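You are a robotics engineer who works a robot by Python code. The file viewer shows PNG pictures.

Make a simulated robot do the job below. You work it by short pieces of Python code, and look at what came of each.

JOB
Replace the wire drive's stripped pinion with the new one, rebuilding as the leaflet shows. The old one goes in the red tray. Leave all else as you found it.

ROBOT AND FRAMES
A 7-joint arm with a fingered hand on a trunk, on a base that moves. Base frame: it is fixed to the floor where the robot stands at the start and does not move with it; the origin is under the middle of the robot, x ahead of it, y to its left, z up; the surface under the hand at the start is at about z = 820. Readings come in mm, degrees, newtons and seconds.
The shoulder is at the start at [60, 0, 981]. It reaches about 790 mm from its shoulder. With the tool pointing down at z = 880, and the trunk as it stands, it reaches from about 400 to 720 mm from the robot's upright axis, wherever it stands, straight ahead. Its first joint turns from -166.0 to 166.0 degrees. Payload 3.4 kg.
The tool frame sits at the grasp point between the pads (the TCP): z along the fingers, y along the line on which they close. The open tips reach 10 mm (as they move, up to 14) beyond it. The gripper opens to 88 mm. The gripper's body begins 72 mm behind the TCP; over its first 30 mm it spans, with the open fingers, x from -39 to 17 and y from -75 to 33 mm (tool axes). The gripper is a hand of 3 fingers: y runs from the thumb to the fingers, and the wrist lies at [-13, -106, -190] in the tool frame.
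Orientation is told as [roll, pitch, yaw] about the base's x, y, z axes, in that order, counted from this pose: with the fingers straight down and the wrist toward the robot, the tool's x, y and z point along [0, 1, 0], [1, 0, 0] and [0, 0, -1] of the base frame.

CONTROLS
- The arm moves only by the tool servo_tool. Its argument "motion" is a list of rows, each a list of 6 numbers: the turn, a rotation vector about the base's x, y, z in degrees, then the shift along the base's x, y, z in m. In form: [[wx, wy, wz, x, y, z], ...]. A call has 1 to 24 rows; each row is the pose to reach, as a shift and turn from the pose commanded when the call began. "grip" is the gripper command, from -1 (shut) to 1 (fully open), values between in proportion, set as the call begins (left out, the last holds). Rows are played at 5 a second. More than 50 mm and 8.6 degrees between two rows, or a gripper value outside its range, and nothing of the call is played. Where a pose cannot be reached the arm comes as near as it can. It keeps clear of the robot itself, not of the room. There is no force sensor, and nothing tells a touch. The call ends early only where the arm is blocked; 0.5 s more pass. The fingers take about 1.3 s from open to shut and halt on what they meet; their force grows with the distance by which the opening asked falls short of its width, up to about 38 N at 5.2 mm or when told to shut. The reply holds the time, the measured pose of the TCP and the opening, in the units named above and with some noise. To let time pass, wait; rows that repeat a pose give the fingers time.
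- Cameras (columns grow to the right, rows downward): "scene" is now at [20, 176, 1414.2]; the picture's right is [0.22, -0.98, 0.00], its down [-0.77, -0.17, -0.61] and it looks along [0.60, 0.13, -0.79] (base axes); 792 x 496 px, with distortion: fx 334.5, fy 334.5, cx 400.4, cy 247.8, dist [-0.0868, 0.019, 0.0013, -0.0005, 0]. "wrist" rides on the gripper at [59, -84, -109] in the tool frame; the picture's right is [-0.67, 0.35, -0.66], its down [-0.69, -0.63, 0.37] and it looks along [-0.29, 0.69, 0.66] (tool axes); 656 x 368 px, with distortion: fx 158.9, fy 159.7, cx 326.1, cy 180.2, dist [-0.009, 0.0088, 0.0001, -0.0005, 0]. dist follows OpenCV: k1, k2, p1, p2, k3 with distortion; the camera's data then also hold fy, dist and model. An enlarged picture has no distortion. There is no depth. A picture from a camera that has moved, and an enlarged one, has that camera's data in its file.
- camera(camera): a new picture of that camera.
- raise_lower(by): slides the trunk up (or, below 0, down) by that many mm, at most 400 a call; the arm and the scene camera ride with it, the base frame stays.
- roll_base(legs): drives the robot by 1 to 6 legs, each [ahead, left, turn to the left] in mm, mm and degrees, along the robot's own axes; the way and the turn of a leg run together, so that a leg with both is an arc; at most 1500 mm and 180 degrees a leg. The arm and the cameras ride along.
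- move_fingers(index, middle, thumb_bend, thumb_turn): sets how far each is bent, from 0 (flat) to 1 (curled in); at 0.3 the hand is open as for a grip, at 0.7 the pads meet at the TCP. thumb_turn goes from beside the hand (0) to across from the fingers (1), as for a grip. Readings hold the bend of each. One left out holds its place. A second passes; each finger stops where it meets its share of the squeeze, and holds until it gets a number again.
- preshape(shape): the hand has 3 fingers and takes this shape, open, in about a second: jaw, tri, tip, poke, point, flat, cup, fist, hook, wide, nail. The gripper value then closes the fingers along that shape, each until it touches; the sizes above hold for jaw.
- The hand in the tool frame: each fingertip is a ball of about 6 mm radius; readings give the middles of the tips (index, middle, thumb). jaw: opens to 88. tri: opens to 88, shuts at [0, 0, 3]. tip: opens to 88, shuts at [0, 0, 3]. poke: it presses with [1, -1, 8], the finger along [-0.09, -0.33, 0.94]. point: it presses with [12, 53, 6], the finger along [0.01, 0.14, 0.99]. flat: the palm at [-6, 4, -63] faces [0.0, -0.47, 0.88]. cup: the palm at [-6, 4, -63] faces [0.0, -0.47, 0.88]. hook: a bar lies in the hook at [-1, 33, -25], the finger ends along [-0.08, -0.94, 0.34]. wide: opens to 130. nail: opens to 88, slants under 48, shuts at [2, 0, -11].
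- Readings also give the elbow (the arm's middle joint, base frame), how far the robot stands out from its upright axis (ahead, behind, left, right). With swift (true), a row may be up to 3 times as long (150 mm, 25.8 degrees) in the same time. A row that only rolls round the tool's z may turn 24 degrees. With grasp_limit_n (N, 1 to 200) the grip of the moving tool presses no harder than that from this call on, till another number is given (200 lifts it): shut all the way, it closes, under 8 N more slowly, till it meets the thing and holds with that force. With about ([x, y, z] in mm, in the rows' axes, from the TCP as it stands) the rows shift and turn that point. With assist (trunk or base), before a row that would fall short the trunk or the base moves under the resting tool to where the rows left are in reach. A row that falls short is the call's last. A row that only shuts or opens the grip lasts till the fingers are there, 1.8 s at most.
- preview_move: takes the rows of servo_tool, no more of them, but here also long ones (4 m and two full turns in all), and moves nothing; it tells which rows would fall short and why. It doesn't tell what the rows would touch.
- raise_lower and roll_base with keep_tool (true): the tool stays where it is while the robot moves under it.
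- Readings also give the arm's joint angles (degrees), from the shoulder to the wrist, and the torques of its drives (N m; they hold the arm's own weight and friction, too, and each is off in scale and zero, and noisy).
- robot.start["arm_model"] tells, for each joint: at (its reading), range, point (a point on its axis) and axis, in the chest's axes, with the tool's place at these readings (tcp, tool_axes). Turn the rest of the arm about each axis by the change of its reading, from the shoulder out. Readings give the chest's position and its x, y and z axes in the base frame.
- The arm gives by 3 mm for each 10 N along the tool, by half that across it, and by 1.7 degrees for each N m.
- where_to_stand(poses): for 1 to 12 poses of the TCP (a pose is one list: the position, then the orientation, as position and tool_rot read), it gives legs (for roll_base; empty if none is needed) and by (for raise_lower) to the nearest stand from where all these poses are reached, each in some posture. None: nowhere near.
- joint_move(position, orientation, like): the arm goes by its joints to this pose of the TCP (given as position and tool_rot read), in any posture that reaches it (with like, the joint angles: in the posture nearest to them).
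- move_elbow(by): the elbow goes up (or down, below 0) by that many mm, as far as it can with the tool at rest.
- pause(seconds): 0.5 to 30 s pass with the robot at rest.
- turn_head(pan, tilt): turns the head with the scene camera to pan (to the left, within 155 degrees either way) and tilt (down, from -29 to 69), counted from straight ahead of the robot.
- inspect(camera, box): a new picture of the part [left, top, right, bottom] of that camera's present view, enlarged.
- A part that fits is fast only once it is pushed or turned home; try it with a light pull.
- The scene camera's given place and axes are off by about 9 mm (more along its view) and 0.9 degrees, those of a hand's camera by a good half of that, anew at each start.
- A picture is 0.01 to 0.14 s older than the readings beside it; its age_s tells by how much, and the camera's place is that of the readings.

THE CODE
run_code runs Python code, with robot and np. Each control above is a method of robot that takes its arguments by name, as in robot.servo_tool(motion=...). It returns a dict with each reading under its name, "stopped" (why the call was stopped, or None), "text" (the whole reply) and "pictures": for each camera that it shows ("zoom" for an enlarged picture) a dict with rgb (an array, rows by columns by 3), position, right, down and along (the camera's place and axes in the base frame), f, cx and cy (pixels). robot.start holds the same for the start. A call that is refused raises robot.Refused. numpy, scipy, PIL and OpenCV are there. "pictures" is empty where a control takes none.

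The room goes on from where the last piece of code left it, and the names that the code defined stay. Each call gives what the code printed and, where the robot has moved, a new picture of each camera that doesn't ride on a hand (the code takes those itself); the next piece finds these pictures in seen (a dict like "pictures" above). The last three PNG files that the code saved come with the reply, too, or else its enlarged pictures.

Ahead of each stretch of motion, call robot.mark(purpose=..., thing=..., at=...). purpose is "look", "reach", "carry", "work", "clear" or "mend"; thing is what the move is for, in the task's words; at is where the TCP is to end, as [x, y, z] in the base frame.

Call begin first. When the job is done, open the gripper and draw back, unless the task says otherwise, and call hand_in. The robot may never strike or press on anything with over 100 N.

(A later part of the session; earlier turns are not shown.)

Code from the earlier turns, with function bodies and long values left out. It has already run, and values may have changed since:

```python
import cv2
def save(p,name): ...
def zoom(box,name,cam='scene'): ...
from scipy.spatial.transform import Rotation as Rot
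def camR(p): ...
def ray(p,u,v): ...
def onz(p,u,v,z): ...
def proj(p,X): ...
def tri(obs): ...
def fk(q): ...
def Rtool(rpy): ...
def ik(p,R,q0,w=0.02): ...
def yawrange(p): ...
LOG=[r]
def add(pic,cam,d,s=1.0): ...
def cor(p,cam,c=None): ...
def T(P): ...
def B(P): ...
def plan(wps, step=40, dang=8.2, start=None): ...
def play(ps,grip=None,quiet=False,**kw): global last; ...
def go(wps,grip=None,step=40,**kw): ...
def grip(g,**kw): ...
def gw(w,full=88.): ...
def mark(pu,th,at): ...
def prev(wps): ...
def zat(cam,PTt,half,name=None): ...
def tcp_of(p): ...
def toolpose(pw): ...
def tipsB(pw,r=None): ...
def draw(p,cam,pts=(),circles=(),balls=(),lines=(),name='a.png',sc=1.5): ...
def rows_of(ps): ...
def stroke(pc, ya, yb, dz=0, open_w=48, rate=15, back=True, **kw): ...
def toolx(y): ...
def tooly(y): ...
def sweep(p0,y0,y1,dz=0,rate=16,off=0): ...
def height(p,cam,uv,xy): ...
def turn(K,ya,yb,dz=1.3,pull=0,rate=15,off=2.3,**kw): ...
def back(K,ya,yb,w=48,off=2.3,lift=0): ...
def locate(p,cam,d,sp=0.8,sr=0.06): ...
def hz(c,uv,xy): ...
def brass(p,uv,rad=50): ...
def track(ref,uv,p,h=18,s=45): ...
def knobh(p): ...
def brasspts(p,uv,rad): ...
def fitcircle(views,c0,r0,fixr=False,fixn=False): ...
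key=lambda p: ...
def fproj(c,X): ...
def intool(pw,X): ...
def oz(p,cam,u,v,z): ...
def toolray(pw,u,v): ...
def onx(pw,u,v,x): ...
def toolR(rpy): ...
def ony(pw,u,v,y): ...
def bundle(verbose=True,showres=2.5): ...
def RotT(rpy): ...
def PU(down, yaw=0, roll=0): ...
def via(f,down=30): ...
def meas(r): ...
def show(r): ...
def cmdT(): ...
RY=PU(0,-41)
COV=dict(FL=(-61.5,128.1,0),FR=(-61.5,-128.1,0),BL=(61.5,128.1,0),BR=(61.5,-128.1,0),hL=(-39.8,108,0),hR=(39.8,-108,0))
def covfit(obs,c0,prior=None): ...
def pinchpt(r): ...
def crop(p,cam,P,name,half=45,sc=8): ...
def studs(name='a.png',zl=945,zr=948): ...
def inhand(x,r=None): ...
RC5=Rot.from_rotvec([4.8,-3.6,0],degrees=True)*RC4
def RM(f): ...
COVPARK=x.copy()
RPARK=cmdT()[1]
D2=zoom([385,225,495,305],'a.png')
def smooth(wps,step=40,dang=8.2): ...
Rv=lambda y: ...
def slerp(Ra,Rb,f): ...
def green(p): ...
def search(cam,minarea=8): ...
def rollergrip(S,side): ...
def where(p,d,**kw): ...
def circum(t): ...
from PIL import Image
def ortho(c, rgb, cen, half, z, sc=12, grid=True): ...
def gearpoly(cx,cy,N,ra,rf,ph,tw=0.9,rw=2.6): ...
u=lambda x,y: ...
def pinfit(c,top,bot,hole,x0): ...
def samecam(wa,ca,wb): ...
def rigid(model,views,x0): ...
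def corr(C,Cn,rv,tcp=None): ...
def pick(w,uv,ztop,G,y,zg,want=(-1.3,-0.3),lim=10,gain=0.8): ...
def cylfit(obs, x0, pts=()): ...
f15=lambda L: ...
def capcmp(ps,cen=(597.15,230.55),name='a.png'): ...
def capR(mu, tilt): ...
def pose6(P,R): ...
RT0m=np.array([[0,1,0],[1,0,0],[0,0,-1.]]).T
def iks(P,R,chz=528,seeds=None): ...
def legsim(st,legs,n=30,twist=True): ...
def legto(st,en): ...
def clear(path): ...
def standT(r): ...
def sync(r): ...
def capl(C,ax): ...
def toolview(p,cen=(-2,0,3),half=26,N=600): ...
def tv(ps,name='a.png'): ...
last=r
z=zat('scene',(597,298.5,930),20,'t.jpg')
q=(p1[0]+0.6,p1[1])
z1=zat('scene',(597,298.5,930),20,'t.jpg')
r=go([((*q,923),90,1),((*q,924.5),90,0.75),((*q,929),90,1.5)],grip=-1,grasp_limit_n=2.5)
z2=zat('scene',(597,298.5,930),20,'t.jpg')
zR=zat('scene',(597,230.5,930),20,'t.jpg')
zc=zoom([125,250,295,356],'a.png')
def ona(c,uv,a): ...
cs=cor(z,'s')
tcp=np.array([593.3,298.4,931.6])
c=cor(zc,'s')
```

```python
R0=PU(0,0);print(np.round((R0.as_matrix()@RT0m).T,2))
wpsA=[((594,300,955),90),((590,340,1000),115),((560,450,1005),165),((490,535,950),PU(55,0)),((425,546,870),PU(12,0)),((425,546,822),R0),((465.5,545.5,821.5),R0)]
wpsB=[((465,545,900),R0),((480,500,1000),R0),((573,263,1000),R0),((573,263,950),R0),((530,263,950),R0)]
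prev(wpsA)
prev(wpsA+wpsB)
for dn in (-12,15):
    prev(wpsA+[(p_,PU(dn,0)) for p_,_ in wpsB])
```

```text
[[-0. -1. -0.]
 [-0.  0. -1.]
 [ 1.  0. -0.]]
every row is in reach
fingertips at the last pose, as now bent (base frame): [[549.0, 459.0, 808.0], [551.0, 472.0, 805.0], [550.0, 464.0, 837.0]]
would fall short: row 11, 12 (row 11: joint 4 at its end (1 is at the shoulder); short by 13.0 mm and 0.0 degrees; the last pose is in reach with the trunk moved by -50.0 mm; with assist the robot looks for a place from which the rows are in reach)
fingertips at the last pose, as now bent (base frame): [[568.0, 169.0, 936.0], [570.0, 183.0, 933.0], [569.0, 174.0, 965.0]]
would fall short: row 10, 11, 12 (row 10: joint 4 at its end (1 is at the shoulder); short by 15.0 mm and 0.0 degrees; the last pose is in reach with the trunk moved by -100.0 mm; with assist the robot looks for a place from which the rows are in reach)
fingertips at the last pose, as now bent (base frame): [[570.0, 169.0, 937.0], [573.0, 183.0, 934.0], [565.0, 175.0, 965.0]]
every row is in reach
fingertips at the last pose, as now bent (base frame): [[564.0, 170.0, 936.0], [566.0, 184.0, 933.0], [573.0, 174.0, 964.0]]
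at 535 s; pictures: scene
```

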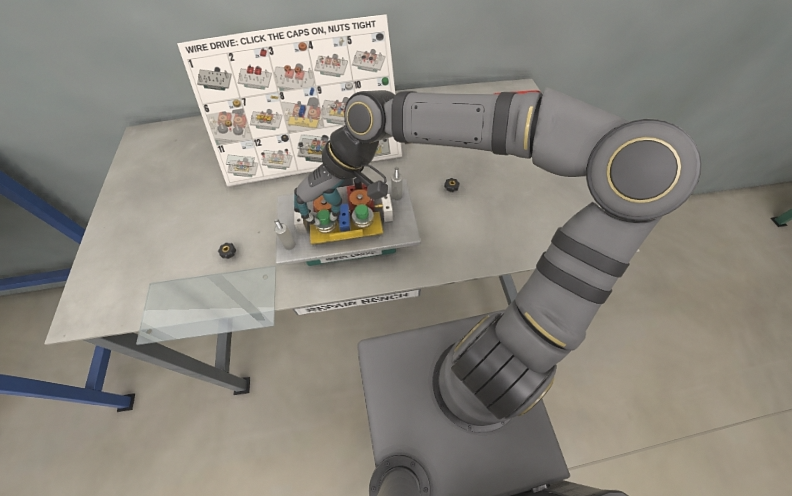

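```python
for yw in (-20,-28):
  off=41.5*np.tan(np.radians(-yw))*0.7
  Ry=PU(0,yw)
  A=[((594,300,955),90),((590,340,1000),115),((560,460,1005),160),((490,560,950),PU(55,yw)),((428,575,870),PU(12,yw)),((465.5,546+off,821.5),Ry)]
  for dn,ro in ((0,0),(-15,0),(-15,15),(-15,-15),(15,15),(15,-15)):
    Rr=PU(dn,yw,ro)
    Bw=[((465,560,900),Rr),((480,520,1000),Rr),((573,263+off,1000),Rr),((573,263+off,948),Rr),((545,275+off,948),Rr)]
    ps=[(B(np.array(w_[0],float)),RotT(w_[1])) for w_ in A+Bw]
    print(yw,dn,ro,robot.preview_move(motion=rows_of(ps))['text'].split('\n')[0][:170])
```

```text
-20 0 0 every row is in reach
-20 -15 0 every row is in reach
-20 -15 15 every row is in reach
-20 -15 -15 every row is in reach
-20 15 15 every row is in reach
-20 15 -15 would fall short: row 7 (row 7: the arm is stretched; short by 14.0 mm and 4.0 degrees; another posture of the arm reaches the last pose; with assist the robot looks for 
-28 0 0 would fall short: row 5, 6, 7 (row 5: the arm is stretched; short by 10.0 mm and 4.0 degrees; another posture of the arm reaches the last pose; with assist the robot look
-28 -15 0 would fall short: row 5, 6, 7 (row 5: the arm is stretched; short by 10.0 mm and 4.0 degrees; another posture of the arm reaches the last pose; with assist the robot look
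-28 -15 15 would fall short: row 5, 6 (row 5: the arm is stretched; short by 10.0 mm and 4.0 degrees; another posture of the arm reaches the last pose; with assist the robot looks f
-28 -15 -15 would fall short: row 5, 6, 7, 8 (row 5: the arm is stretched; short by 10.0 mm and 4.0 degrees; another posture of the arm reaches the last pose; with assist the robot l
-28 15 15 would fall short: row 5, 6 (row 5: the arm is stretched; short by 10.0 mm and 4.0 degrees; another posture of the arm reaches the last pose; with assist the robot looks f
-28 15 -15 would fall short: row 5, 6, 7, 8 (row 5: the arm is stretched; short by 10.0 mm and 4.0 degrees; another posture of the arm reaches the last pose; with assist the robot l
at 535 s; pictures: scene
```

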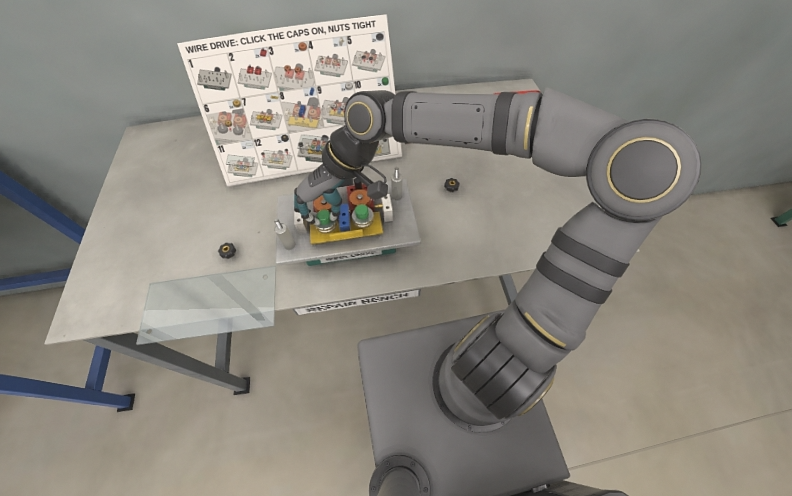

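```python
yw=-16;off=10
Ry=PU(0,yw)
A=[((594,300,955),90),((590,340,1000),115),((560,455,1005),160),((490,548,950),PU(55,yw)),((432,563,865),PU(12,yw)),((432,564,822),Ry),((463.8,546+off,821.5),Ry)]
for dn,ro in ((0,0),(-15,0),(-15,15),(-15,-15),(15,15),(15,-15)):
    Rr=PU(dn,yw,ro)
    Bw=[((465,555,900),Rr),((480,520,1000),Rr),((570,264+off,1000),Rr),((570,264+off,948),Rr),((542,272+off,948),Rr)]
    ps=[(B(np.array(w_[0],float)),RotT(w_[1])) for w_ in A+Bw]
    print(yw,dn,ro,robot.preview_move(motion=rows_of(ps))['text'].split('\n')[0][:170])
```

```text
-16 0 0 every row is in reach
-16 -15 0 every row is in reach
-16 -15 15 every row is in reach
-16 -15 -15 every row is in reach
-16 15 15 every row is in reach
-16 15 -15 every row is in reach
at 535 s; pictures: scene
```

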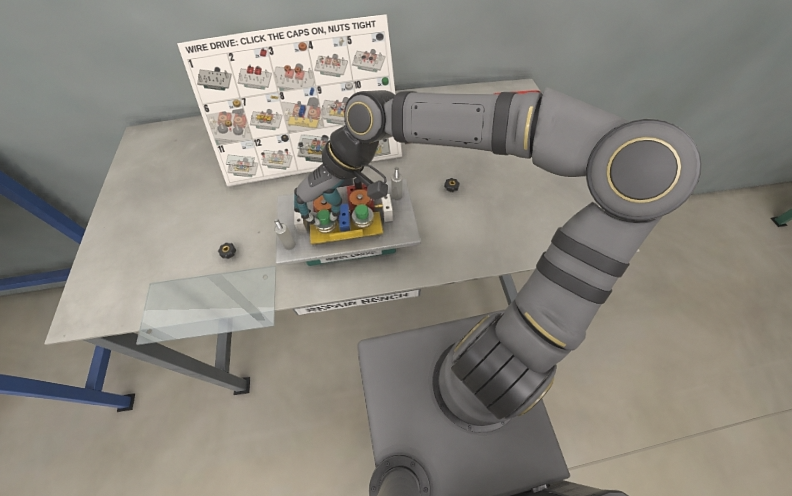

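```python
mark('clear','green cap',(594,300,955))
r=grip(gw(34),grasp_limit_n=25)
go([((594,299.5,955),90,13)],quiet=True)
mark('reach','clear cover',(463.8,556,821.5))
r=go([((590,340,1000),115,35),((560,455,1005),160,38),((490,548,950),PU(55,yw),35),((430,563,865),PU(12,yw),30),((429,565,835),PU(2,yw),15),((431,565,822),Ry,8)],grip=gw(19))
print(r['fingertips'],T(r['elbow']))
w=zat('wrist',(455,555,822),70,'w.png');print(tcp_of(w),T(tipsB(w)))
z=zat('scene',(455,555,822),40,'a.png')
```

```text
t536.4 pos [593.95 298.3  930.8 ] | d [1.05 0.05 1.8 ] drot [-0.2 -0.1 -0.2] | w 30.9 q [59.9, 40.9, 96.0, 116.0, -13.8, 46.8, -50.7] stop None
 tips [[5.0, 22.9, 2.9], [-11.1, 23.0, 4.4], [0.5, -23.6, 3.3]] bend [0.54, 0.54, 0.56, 1.0]
t543.6 pos [430.69 565.13 821.  ] | d [-0.31  0.13 -1.  ] drot [-0.12  0.16  0.  ] | w 17.2 q [-77.4, 73.6, 34.5, 47.9, -79.1, 98.9, -51.5] stop None
[[4.5, 14.8, 3.2], [-10.1, 15.9, 3.5], [-0.1, -15.6, 3.0]] [ 316.84  338.61 1026.3 ]
(array([431.25, 565.96, 820.25]), array([  72.23,   89.78, -123.6 ])) [[433.05 560.72 805.47]
 [437.32 574.68 804.32]
 [434.18 565.29 835.85]]
at 544 s; pictures: scene, w.png, a.png
```

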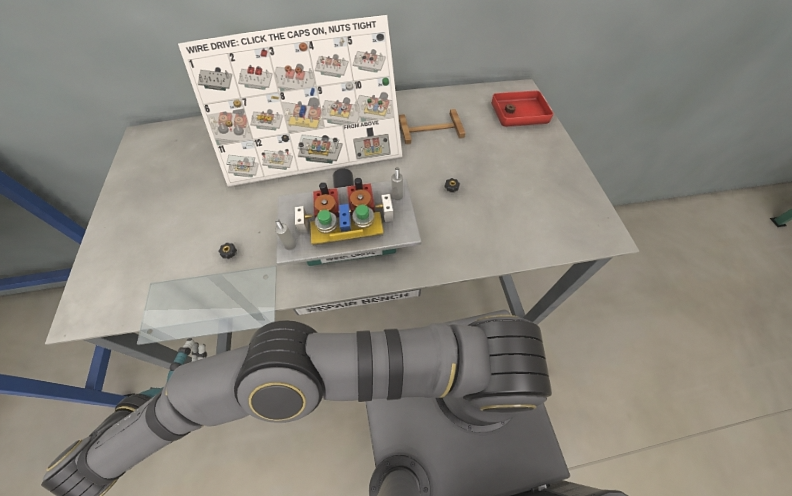

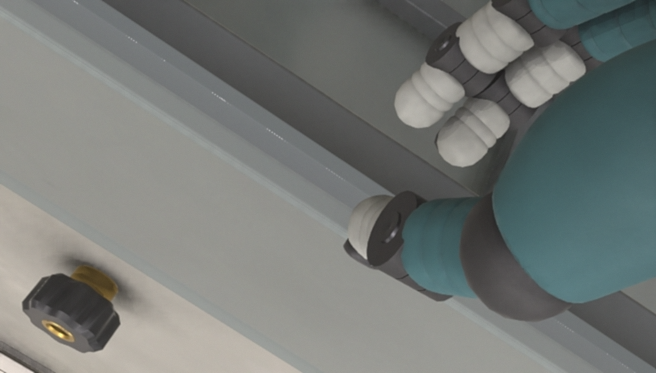

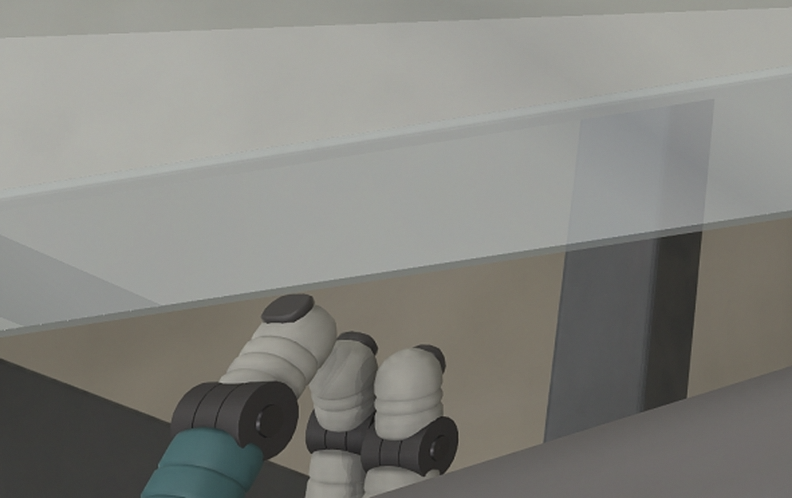

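```python
print(oz(z,'s',400,131,819.5),oz(z,'s',400,140,819.5),oz(z,'s',400,268,823.5),oz(z,'s',400,276,819.5))
r=go([((463,556,821.8),Ry,8)])
r=grip(-1,grasp_limit_n=25)
w=zat('wrist',(468,555,822),50,'w.png');print(tcp_of(w)[0],T(tipsB(w)))
z=zat('scene',(465,555,822),30,'a.png')
```

```text
[480.28 561.32 819.5 ] [478.34 561.05 819.5 ] [449.81 555.16 823.5 ] [449.68 557.21 819.5 ]
t545.0 pos [463.51 555.76 820.5 ] | d [ 0.51 -0.24 -1.3 ] drot [-0.12  0.28  0.1 ] | w 17.2 q [-72.4, 70.3, 33.6, 54.7, -79.0, 95.5, -50.7] stop None
t546.2 pos [462.85 556.05 820.8 ] | d [-0.15  0.05 -1.  ] drot [-0.09  0.18  0.1 ] | w 0.0 q [-72.4, 70.2, 33.6, 54.7, -79.0, 95.5, -50.8] stop None
 tips [[3.9, 4.3, 2.5], [-9.4, 4.5, 2.8], [0.5, -5.1, 2.4]] bend [0.71, 0.7, 0.7, 1.0]
[463.71 555.14 820.94] [[465.04 550.7  816.65]
 [468.96 563.41 816.43]
 [465.88 554.02 826.04]]
at 546 s; pictures: scene, w.png, a.png
```

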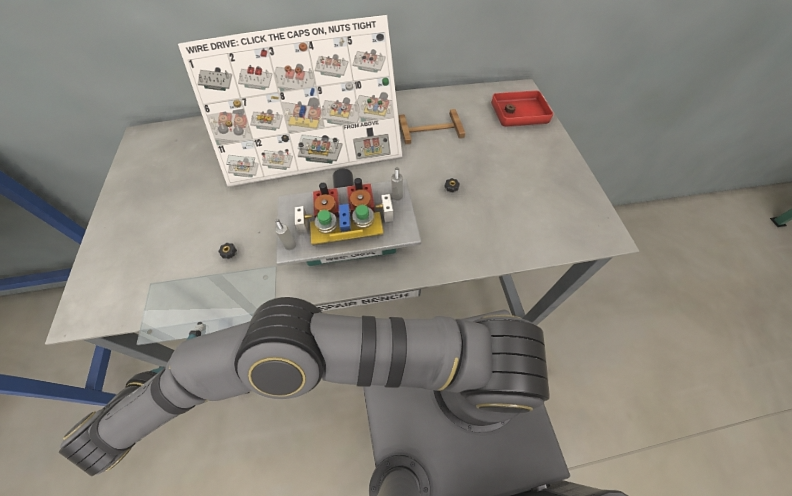

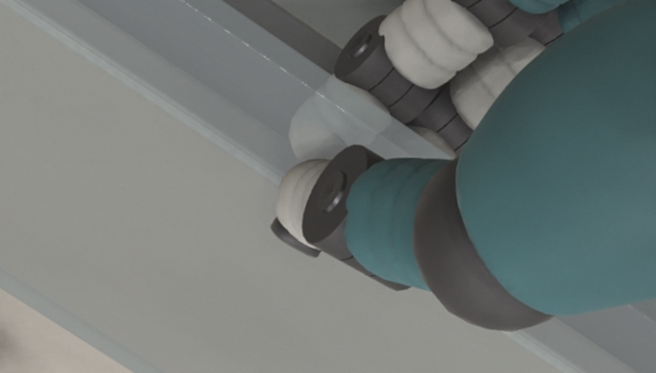

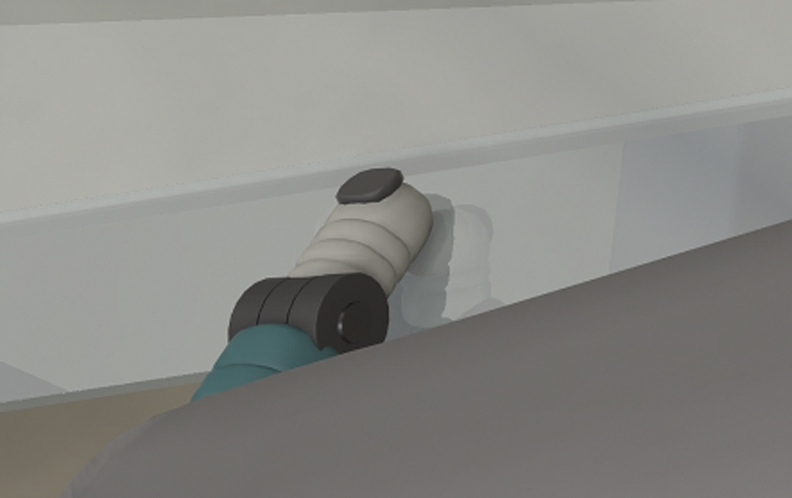

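```python
mark('carry','clear cover',(570,274,950))
r=go([((463,557,836),Ry,4),((463,559,857),Ry,7)])
print(r['fingertips'])
zc=zoom([115,235,295,348],'a.png')
w=robot.camera(camera='wrist')['pictures']['wrist'];Image.fromarray(w['rgb']).resize((1312,736),Image.LANCZOS).save('w.png')
```

```text
t549.2 pos [461.98 559.56 857.2 ] | d [-1.02  0.56  0.2 ] drot [-0.04  0.3   0.2 ] | w 0.0 q [-71.4, 67.0, 36.3, 54.5, -79.7, 98.5, -53.7] stop None
[[4.9, 4.9, 3.0], [-9.3, 4.4, 3.0], [1.3, -6.3, 3.0]]
at 549 s; pictures: scene, a.png, w.png
```

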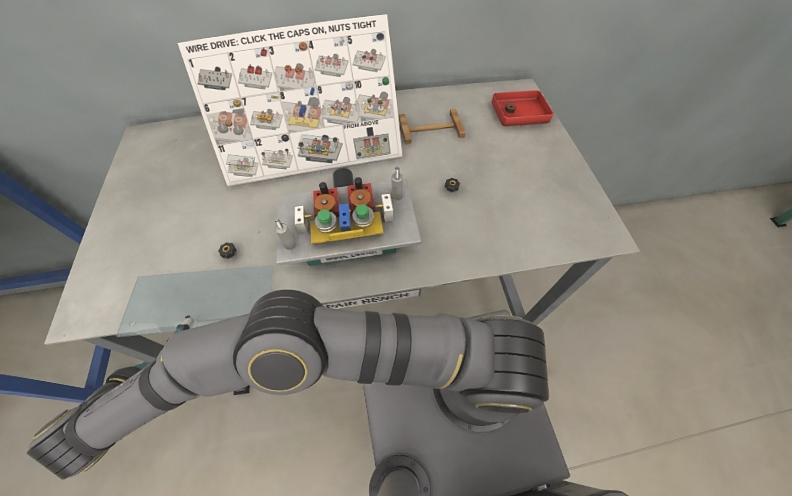

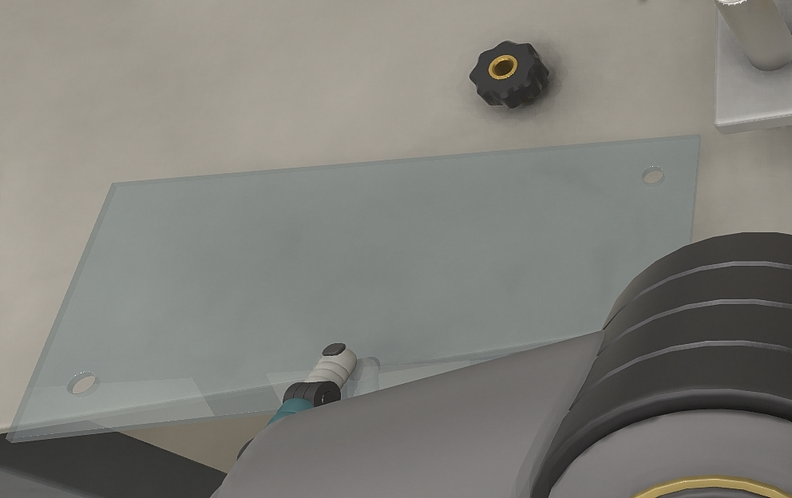

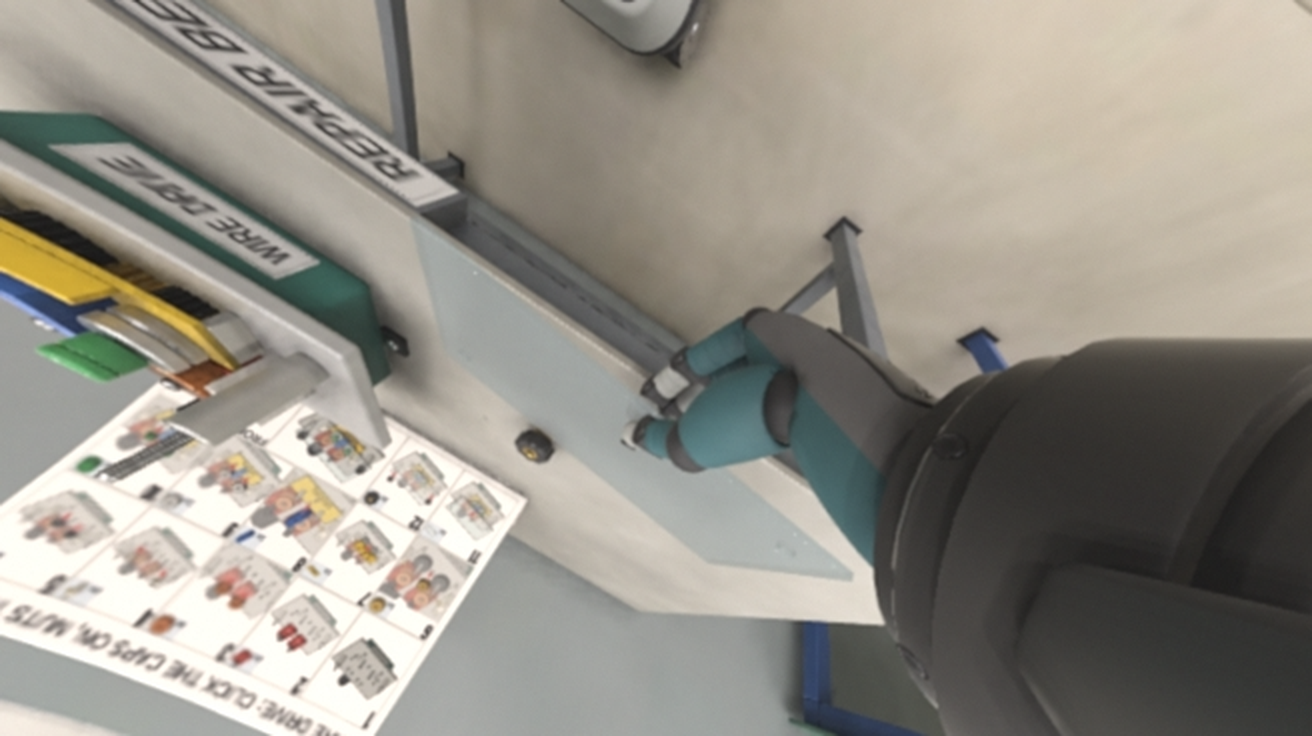

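```python
h2=lambda u,v:((u+.5)/2-.5,(v+.5)/2-.5)
c=cor(zc,'s');cw=cor(w,'w')
X=covfit([(c,'FL',(6,436)),(c,'BL',(114,183)),(c,'BR',(701,135)),(c,'hL',(82,382)),(c,'hR',(653,174)),(cw,'BR',h2(447,353)),(cw,'BL',h2(707,563)),(cw,'FL',h2(852,577)),(cw,'FR',h2(413,218))],[510,548,850],pinchpt(last));inhand(X)
R=Rot.from_rotvec(X[3:],degrees=True)
print({k:np.round(X[:3]+R.apply(v),1) for k,v in COV.items()})
```

```text
cover [510.92 549.06 851.62   6.06   8.01  -0.8 ] res [ 0.75  0.64 -0.63 -0.05 -0.62  0.01  0.68 -0.87 -0.35  1.27 -0.95 -0.43  0.22  0.16 -0.8   2.52 -1.52  1.35]
  holes [473.8  656.71 868.44] [548.04 441.42 834.8 ]
  slope x,z in hand [3.87 9.07] COM [-3.24  5.34 49.98]
{'FL': array([452.7, 676.8, 873.6]), 'FR': array([447.3, 422.1, 846.9]), 'BL': array([574.5, 676. , 856.4]), 'BR': array([569.1, 421.3, 829.7]), 'hL': array([473.8, 656.7, 868.4]), 'hR': array([548. , 441.4, 834.8])}
at 549 s; pictures: none, as the robot has not moved
```

```python
Rc=Rot.from_rotvec(X[3:],degrees=True);dR=Rc.inv()
tcp=(meas(last)[0]+cmdT()[0])/2
offs=dR.apply(X[:3]-tcp);RL_=dR*cmdT()[1];print(offs)
CH=np.array([617.3,264.4,939.3])
Tg=CH-offs;print(Tg)
wps=[((465,558,900),slerp(Ry,RL_,0.7),16),((470,550,960),RL_,22),((485,515,1002),RL_,25),((555,330,1008),RL_,28),((Tg[0],Tg[1]+8,1000),RL_,20),((Tg[0],Tg[1],Tg[2]+43),RL_,9)]
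prev(wps+[((Tg[0],Tg[1],Tg[2]+10),RL_)])
r=go(wps);print(r['fingertips'],T(r['elbow']))
zc=zat('scene',(617,264,975),105,'a.png')
w=robot.camera(camera='wrist')['pictures']['wrist'];Image.fromarray(w['rgb']).resize((1312,736),Image.LANCZOS).save('w.png')
```

```text
[48.79 -9.7   2.38]
[568.51 274.1  936.92]
every row is in reach
fingertips at the last pose, as now bent (base frame): [[607.0, 173.0, 942.0], [612.0, 186.0, 942.0], [607.0, 178.0, 953.0]]
t554.3 pos [568.65 274.35 977.5 ] | d [ 0.14  0.24 -2.42] drot [0.01 0.04 0.1 ] | w 0.0 q [-38.4, -1.4, 31.0, 134.9, -69.3, 70.3, -54.3] stop None
[[4.9, 4.9, 3.0], [-8.5, 4.7, 2.2], [1.2, -6.4, 1.8]] [ 294.71  109.33 1242.1 ]
at 554 s; pictures: scene, a.png, w.png
```

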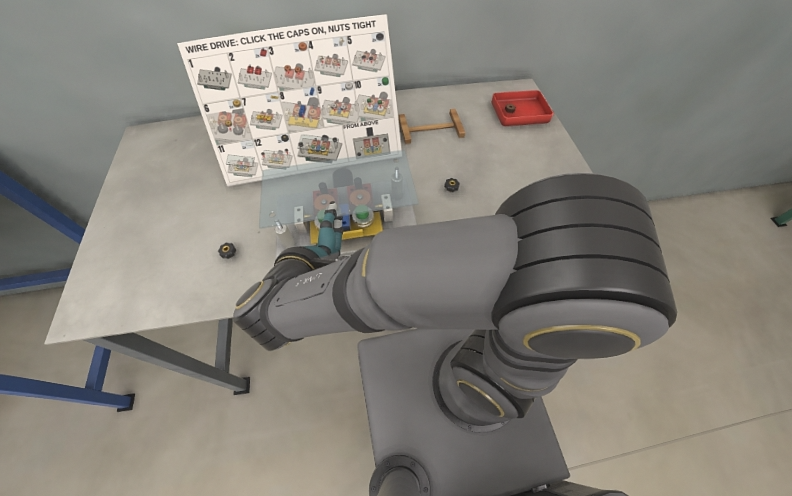

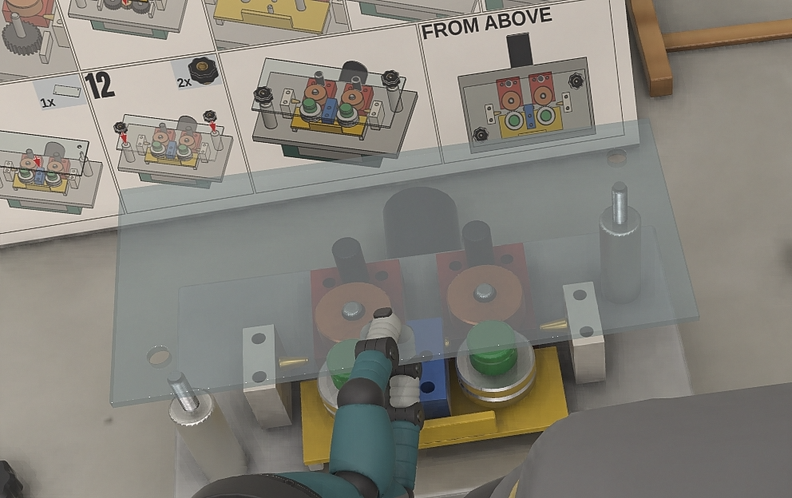

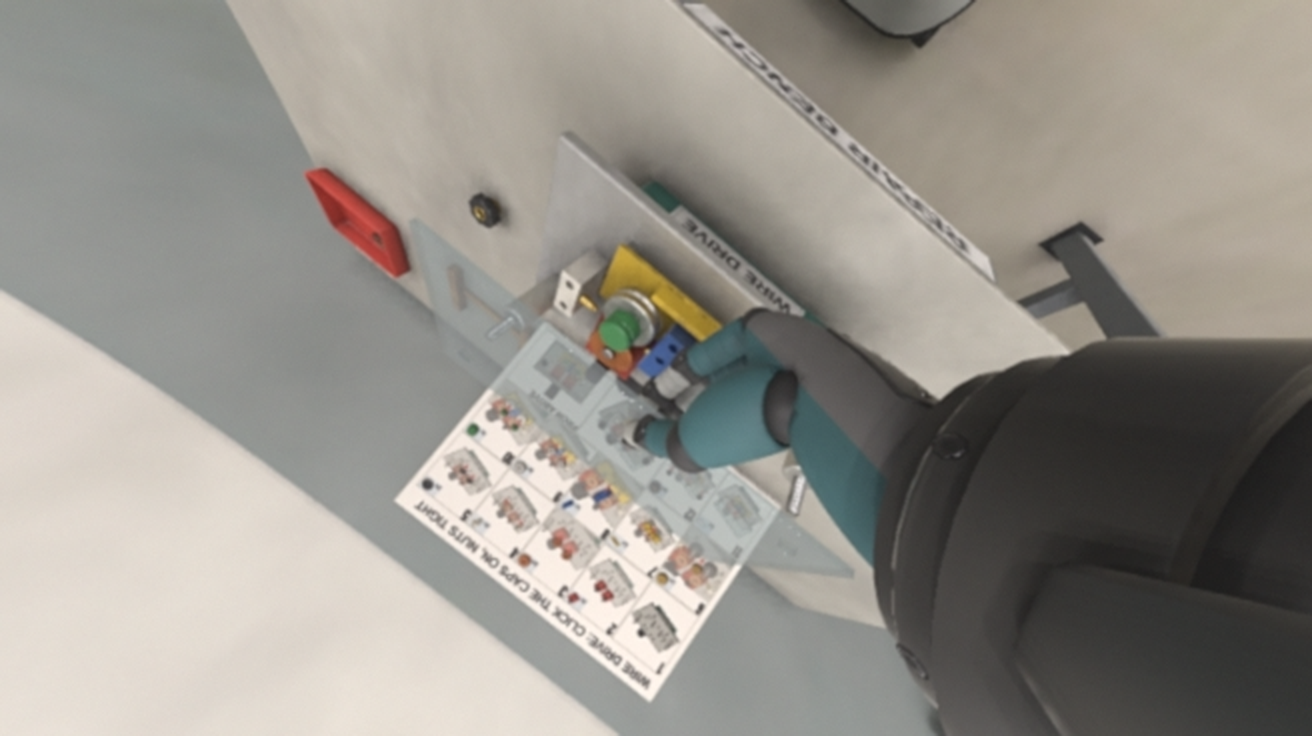

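```python
SLs=np.array([577.5,372.4,959.]);SRs=np.array([657.1,156.4,959.])
def four(zz=968,name='a.png'):
    P={}
    P['sl']=zat('scene',(SLs[0],SLs[1],zz),22);P['sr']=zat('scene',(SRs[0],SRs[1],zz),22)
    P['wl']=zat('wrist',(SLs[0],SLs[1],zz),45);P['wr']=zat('wrist',(SRs[0],SRs[1],zz),45)
    a=np.hstack([P['sl']['rgb'],P['sr']['rgb']]);b=np.hstack([cv2.copyMakeBorder(P[k]['rgb'],0,0,0,792-P[k]['rgb'].shape[1],0) for k in ('wl','wr')])
    Image.fromarray(np.vstack([a,b])).save(name);print(a.shape,b.shape);return P
P4=four()
```

```text
(498, 1584, 3) (373, 1584, 3)
at 554 s; pictures: a.png
```

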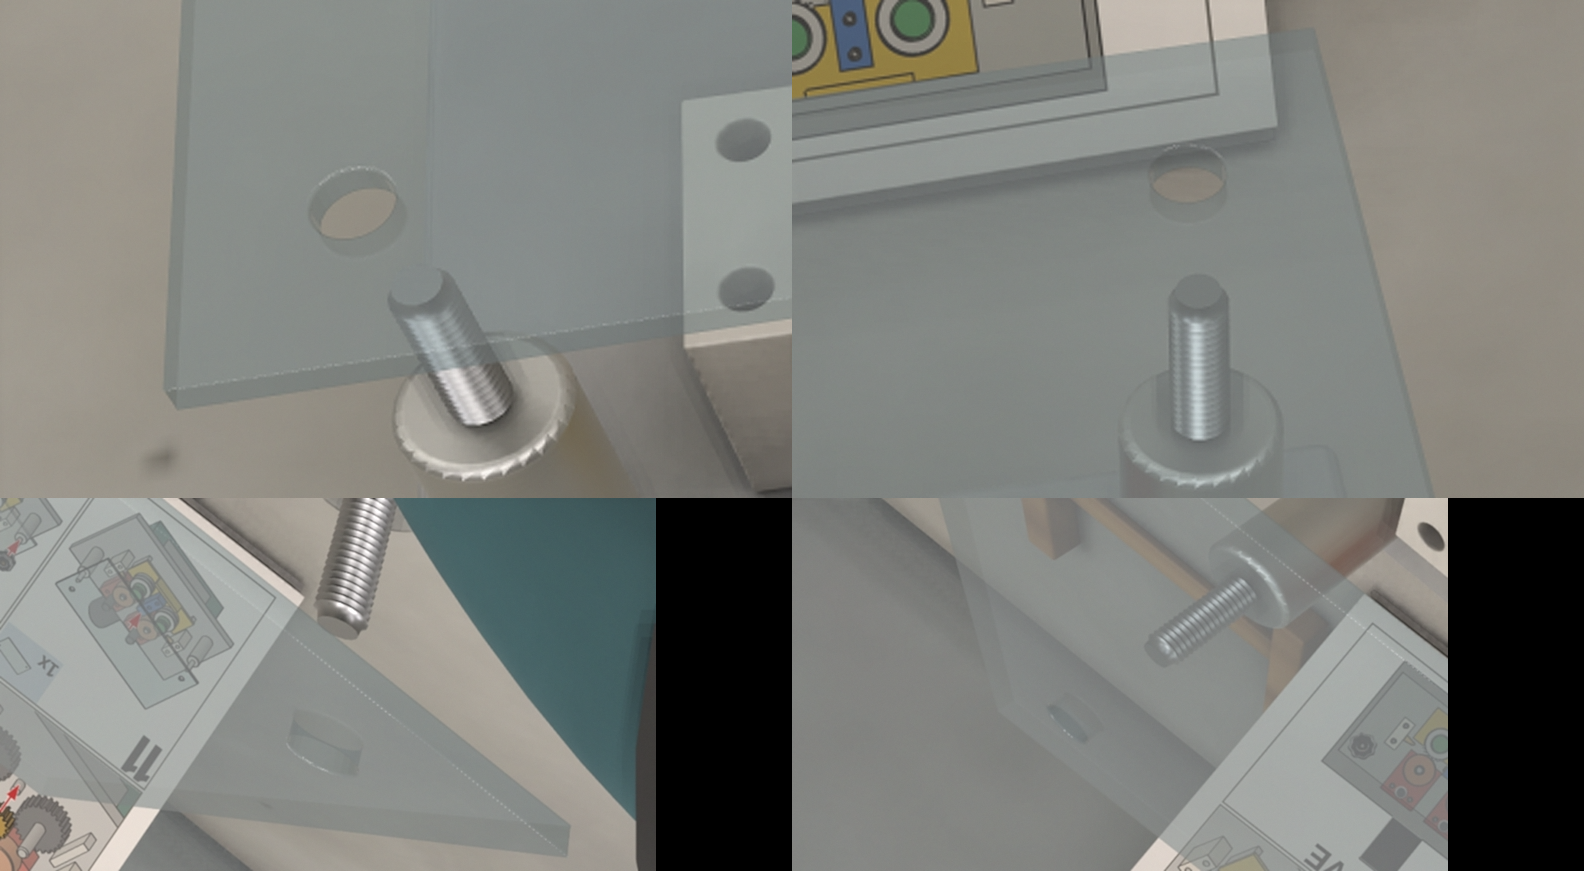

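```python
def holes(P,sl,sr,wl,wr):
    out=[]
    for ks,kw,(hs,ss),(hw,sw),S_ in (('sl','wl',sl,wl,SLs),('sr','wr',sr,wr,SRs)):
        cs,cw=cor(P[ks],'s'),cor(P[kw],'w')
        H,e1=tri([(cs,*hs),(cw,*hw)]);St,e2=tri([(cs,*ss),(cw,*sw)]);H=T(H);St=T(St)
        print('hole',H,'stud',St,'diff',H-St,np.round(e1,2),np.round(e2,2));out.append(H-St+S_)
    return out
HL,HR=holes(P4,((353,203),(417,285)),((395,173),(405,291)),((323,257),(341,128)),((276,225),(365,156)))
FLc=T(tri([(cor(P4['sl'],'s'),166,392),(cor(P4['wl'],'w'),567,358)])[0]);BRc=T(tri([(cor(P4['sr'],'s'),521,29),(cor(P4['wr'],'w'),208,212)])[0]);print(FLc,BRc)
c=cor(zc,'s');cw=cor(w,'w')
X=covfit([(c,'FL',(110,403)),(c,'BR',(649,121)),(c,'FR',(700,317)),(c,'BL',(121,189)),(c,'hL',(158,354)),(c,'hR',(615,156)),(cw,'FR',h2(412,219)),(cor(P4['wl'],'w'),'FL',(567,358)),(cor(P4['wr'],'w'),'BR',(208,212))],[617,264,980],pinchpt(last));inhand(X)
```

```text
hole [576.62 373.67 977.89] stud [579.12 373.1  958.13] diff [-2.5   0.58 19.77] [0.44 0.44] [0.62 0.62]
hole [657.25 156.68 980.71] stud [658.81 155.5  958.4 ] diff [-1.56  1.18 22.31] [0.36 0.36] [0.34 0.34]
[554.13 393.15 977.94] [679.12 136.89 980.85]
cover [615.78 265.25 979.65  -0.42  -0.65   0.13] res [-0.42  1.24  0.31 -0.77 -0.8   0.49 -1.68  2.17  0.39  2.35  1.36  1.68 -0.35  1.27 -1.62  1.05 -0.57  0.6 ]
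  holes [575.74 373.15 978.41] [655.82 157.35 980.89]
  slope x,z in hand [3.48 8.57] COM [-3.6   5.39 47.61]
at 554 s; pictures: none, as the robot has not moved
```

```python
C=(HL+HR)/2
p1,R1=corr(C,(617.3,264.4,959+4+3.5),(0.42,0.6,-0.27),meas(last)[0]);print(C,p1)
r=go([(p1,R1,4.6)]);print(r['fingertips'])
P4=four(962)
```

```text
[615.27 265.28 980.04] [570.56 273.46 966.93]
t555.5 pos [571.14 274.65 966.4 ] | d [ 0.57  1.18 -0.53] drot [-0.02 -0.23  0.18] | w 0.0 q [-38.2, 0.3, 30.8, 135.4, -70.5, 69.3, -52.0] stop None
[[4.9, 4.9, 3.0], [-8.5, 4.7, 2.2], [1.2, -6.4, 1.8]]
(498, 1584, 3) (373, 1584, 3)
at 555 s; pictures: scene, a.png
```

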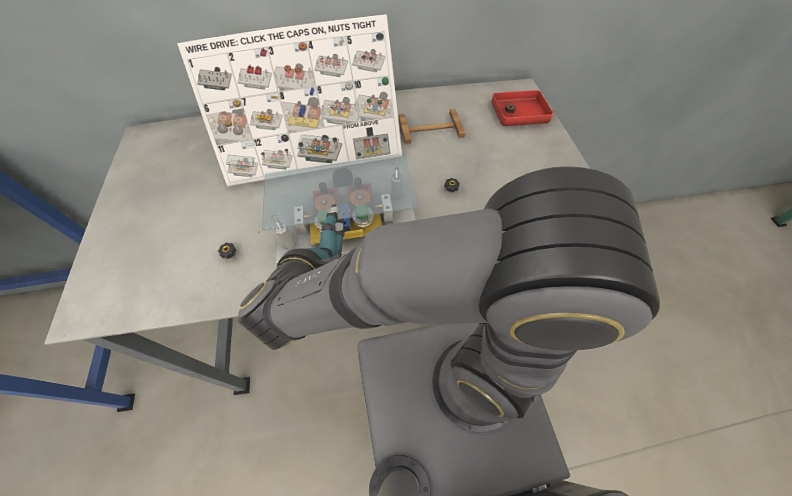

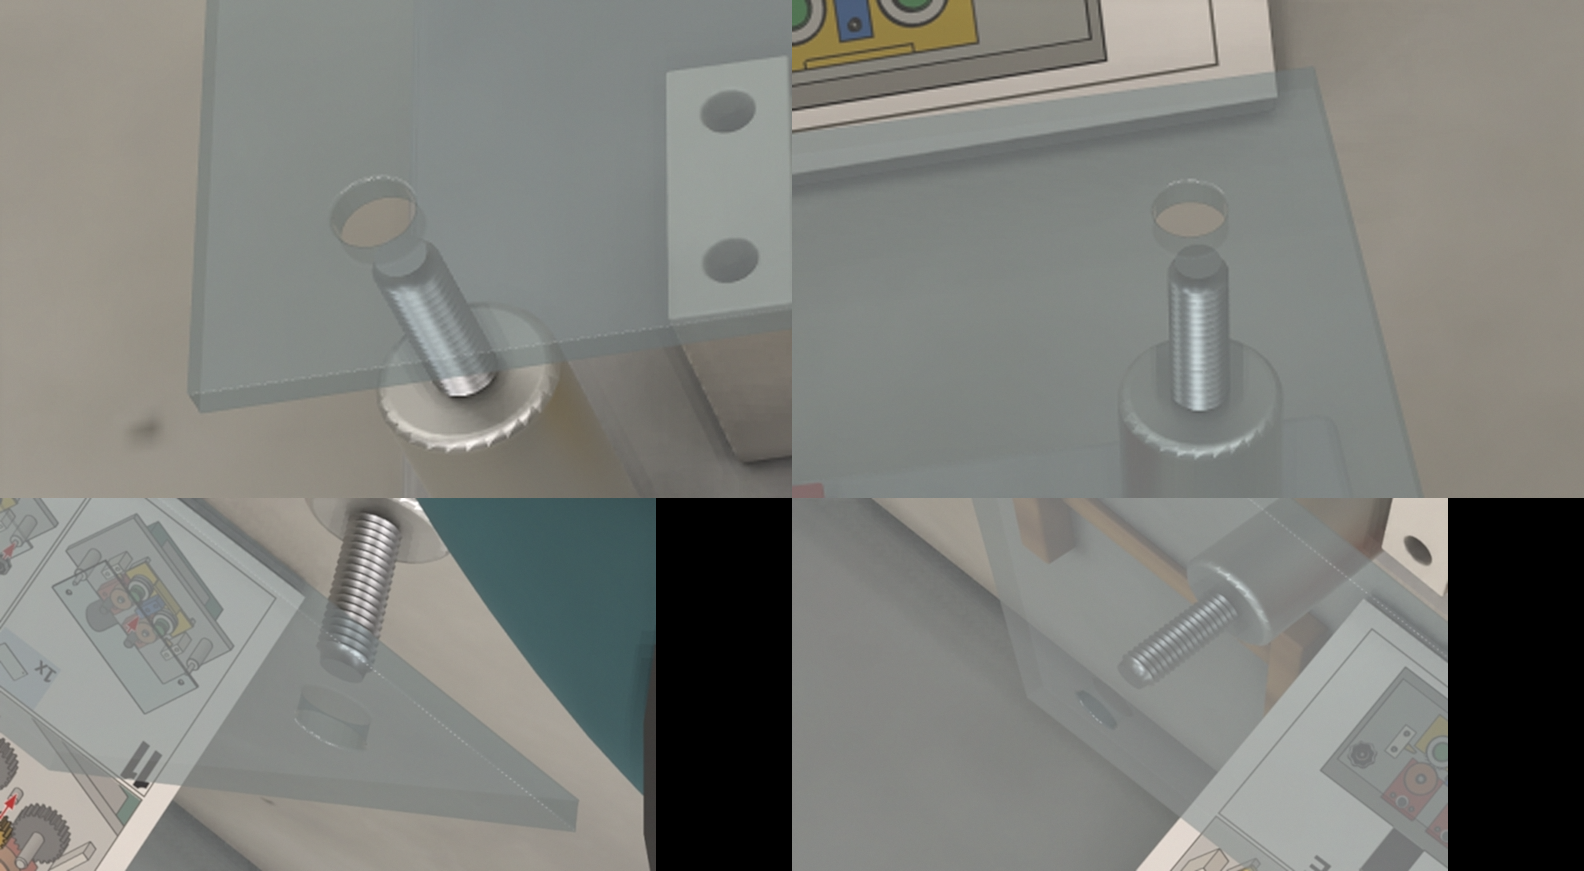

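```python
HL,HR=holes(P4,((373.5,212),(401,256)),((398,208),(405,262)),((330,232),(343,171)),((305,211),(340,178)))
```

```text
hole [578.02 373.24 968.01] stud [578.05 373.   959.17] diff [-0.03  0.24  8.83] [0.9 0.9] [0.94 0.94]
hole [660.35 156.54 966.92] stud [659.53 155.85 958.01] diff [0.82 0.69 8.91] [0.23 0.23] [0.18 0.18]
at 555 s; pictures: none, as the robot has not moved
```

```python
C=(HL+HR)/2
p2,R2=corr(C,(617.3,264.4,C[2]-4),(0,0,-0.18),meas(last)[0]);print(C,p2)
r=go([(p2,R2,4),(p2-[0,0,9],R2,2.3)]);print(r['fingertips'])
P4=four(955)
z=zat('scene',(570,270,935),40,'b.png')
```

```text
[617.7  264.86 967.87] [570.2  273.15 962.93]
t557.1 pos [569.8  273.52 953.7 ] | d [-0.4   0.37 -0.23] drot [-0.01 -0.11 -0.24] | w 0.0 q [-38.4, 3.0, 30.9, 135.8, -72.0, 69.9, -48.9] stop None
[[4.9, 4.9, 3.0], [-8.5, 4.7, 2.2], [1.2, -6.4, 1.8]]
(498, 1584, 3) (373, 1584, 3)
at 557 s; pictures: scene, a.png, b.png
```

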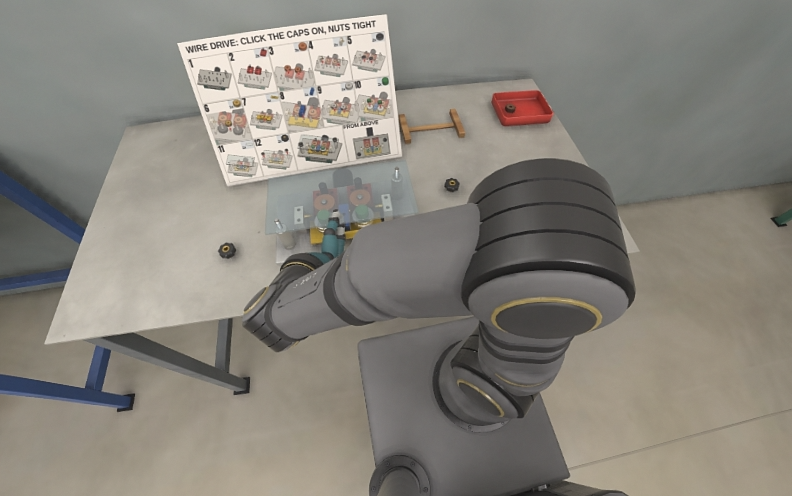

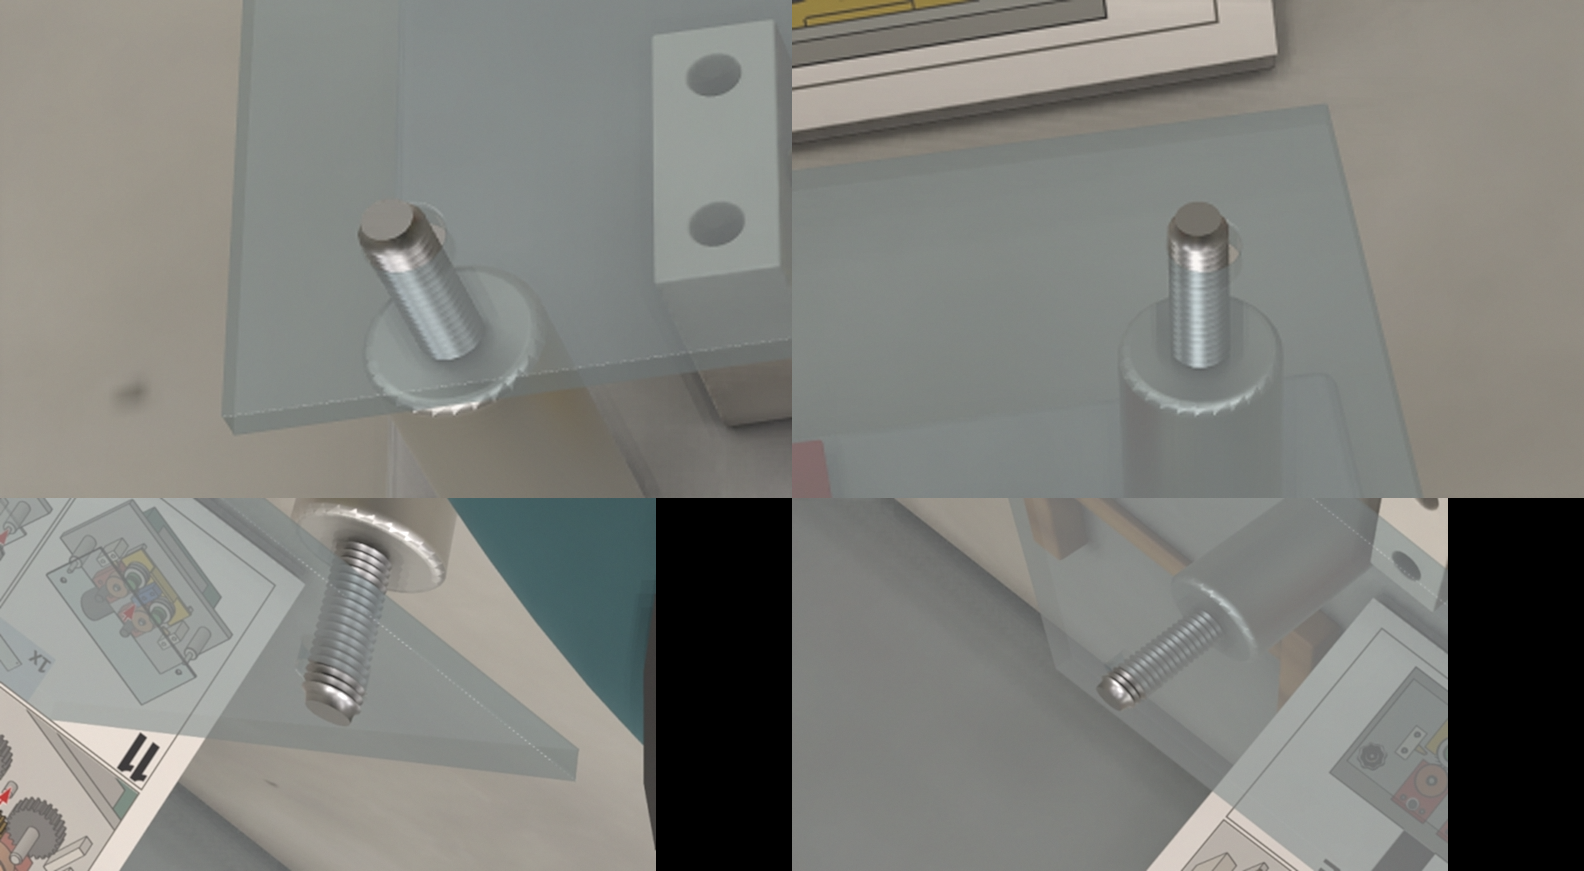

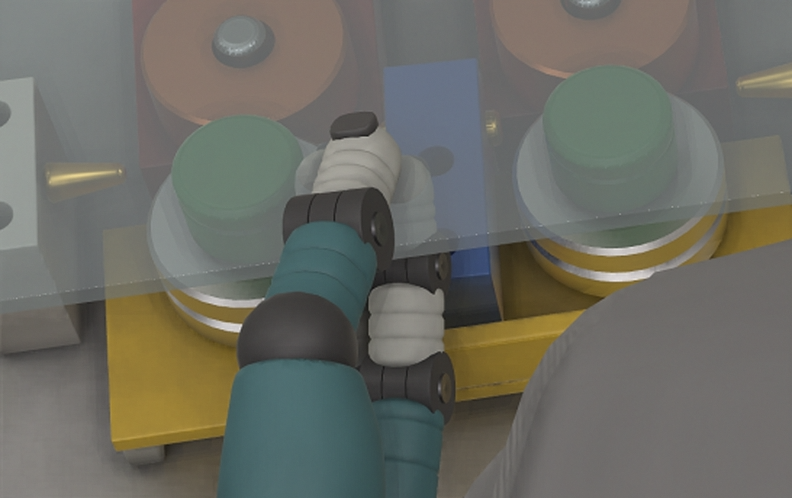

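```python
R3=Rot.from_euler('y',5,degrees=True)*R2
p3=p2.copy();p3[2]=946;p3[0]+=0.3;p3[1]+=0.4
r=go([(p3,R3,2.7)])
mark('clear','clear cover',(535,283,945))
r=grip(gw(12),grasp_limit_n=200)
P4=four(948)
z=zat('scene',(570,270,935),40,'b.png')
```

```text
t558.1 pos [571.2  273.64 945.9 ] | d [ 0.7  0.1 -0.1] drot [-0.19 -0.    0.2 ] | w 0.0 q [-37.4, 1.9, 30.4, 134.7, -67.4, 66.6, -54.7] stop None
t559.8 pos [569.27 273.03 947.2 ] | d [-1.23 -0.52  1.2 ] drot [-0.08 -0.   -0.1 ] | w 13.4 q [-37.4, 1.7, 30.4, 134.6, -67.1, 66.7, -54.9] stop None
 tips [[4.8, 11.8, 3.0], [-9.9, 10.1, 2.4], [-0.3, -13.4, 1.7]] bend [0.65, 0.67, 0.64, 1.0]
(498, 1584, 3) (373, 1584, 3)
at 560 s; pictures: scene, a.png, b.png
```

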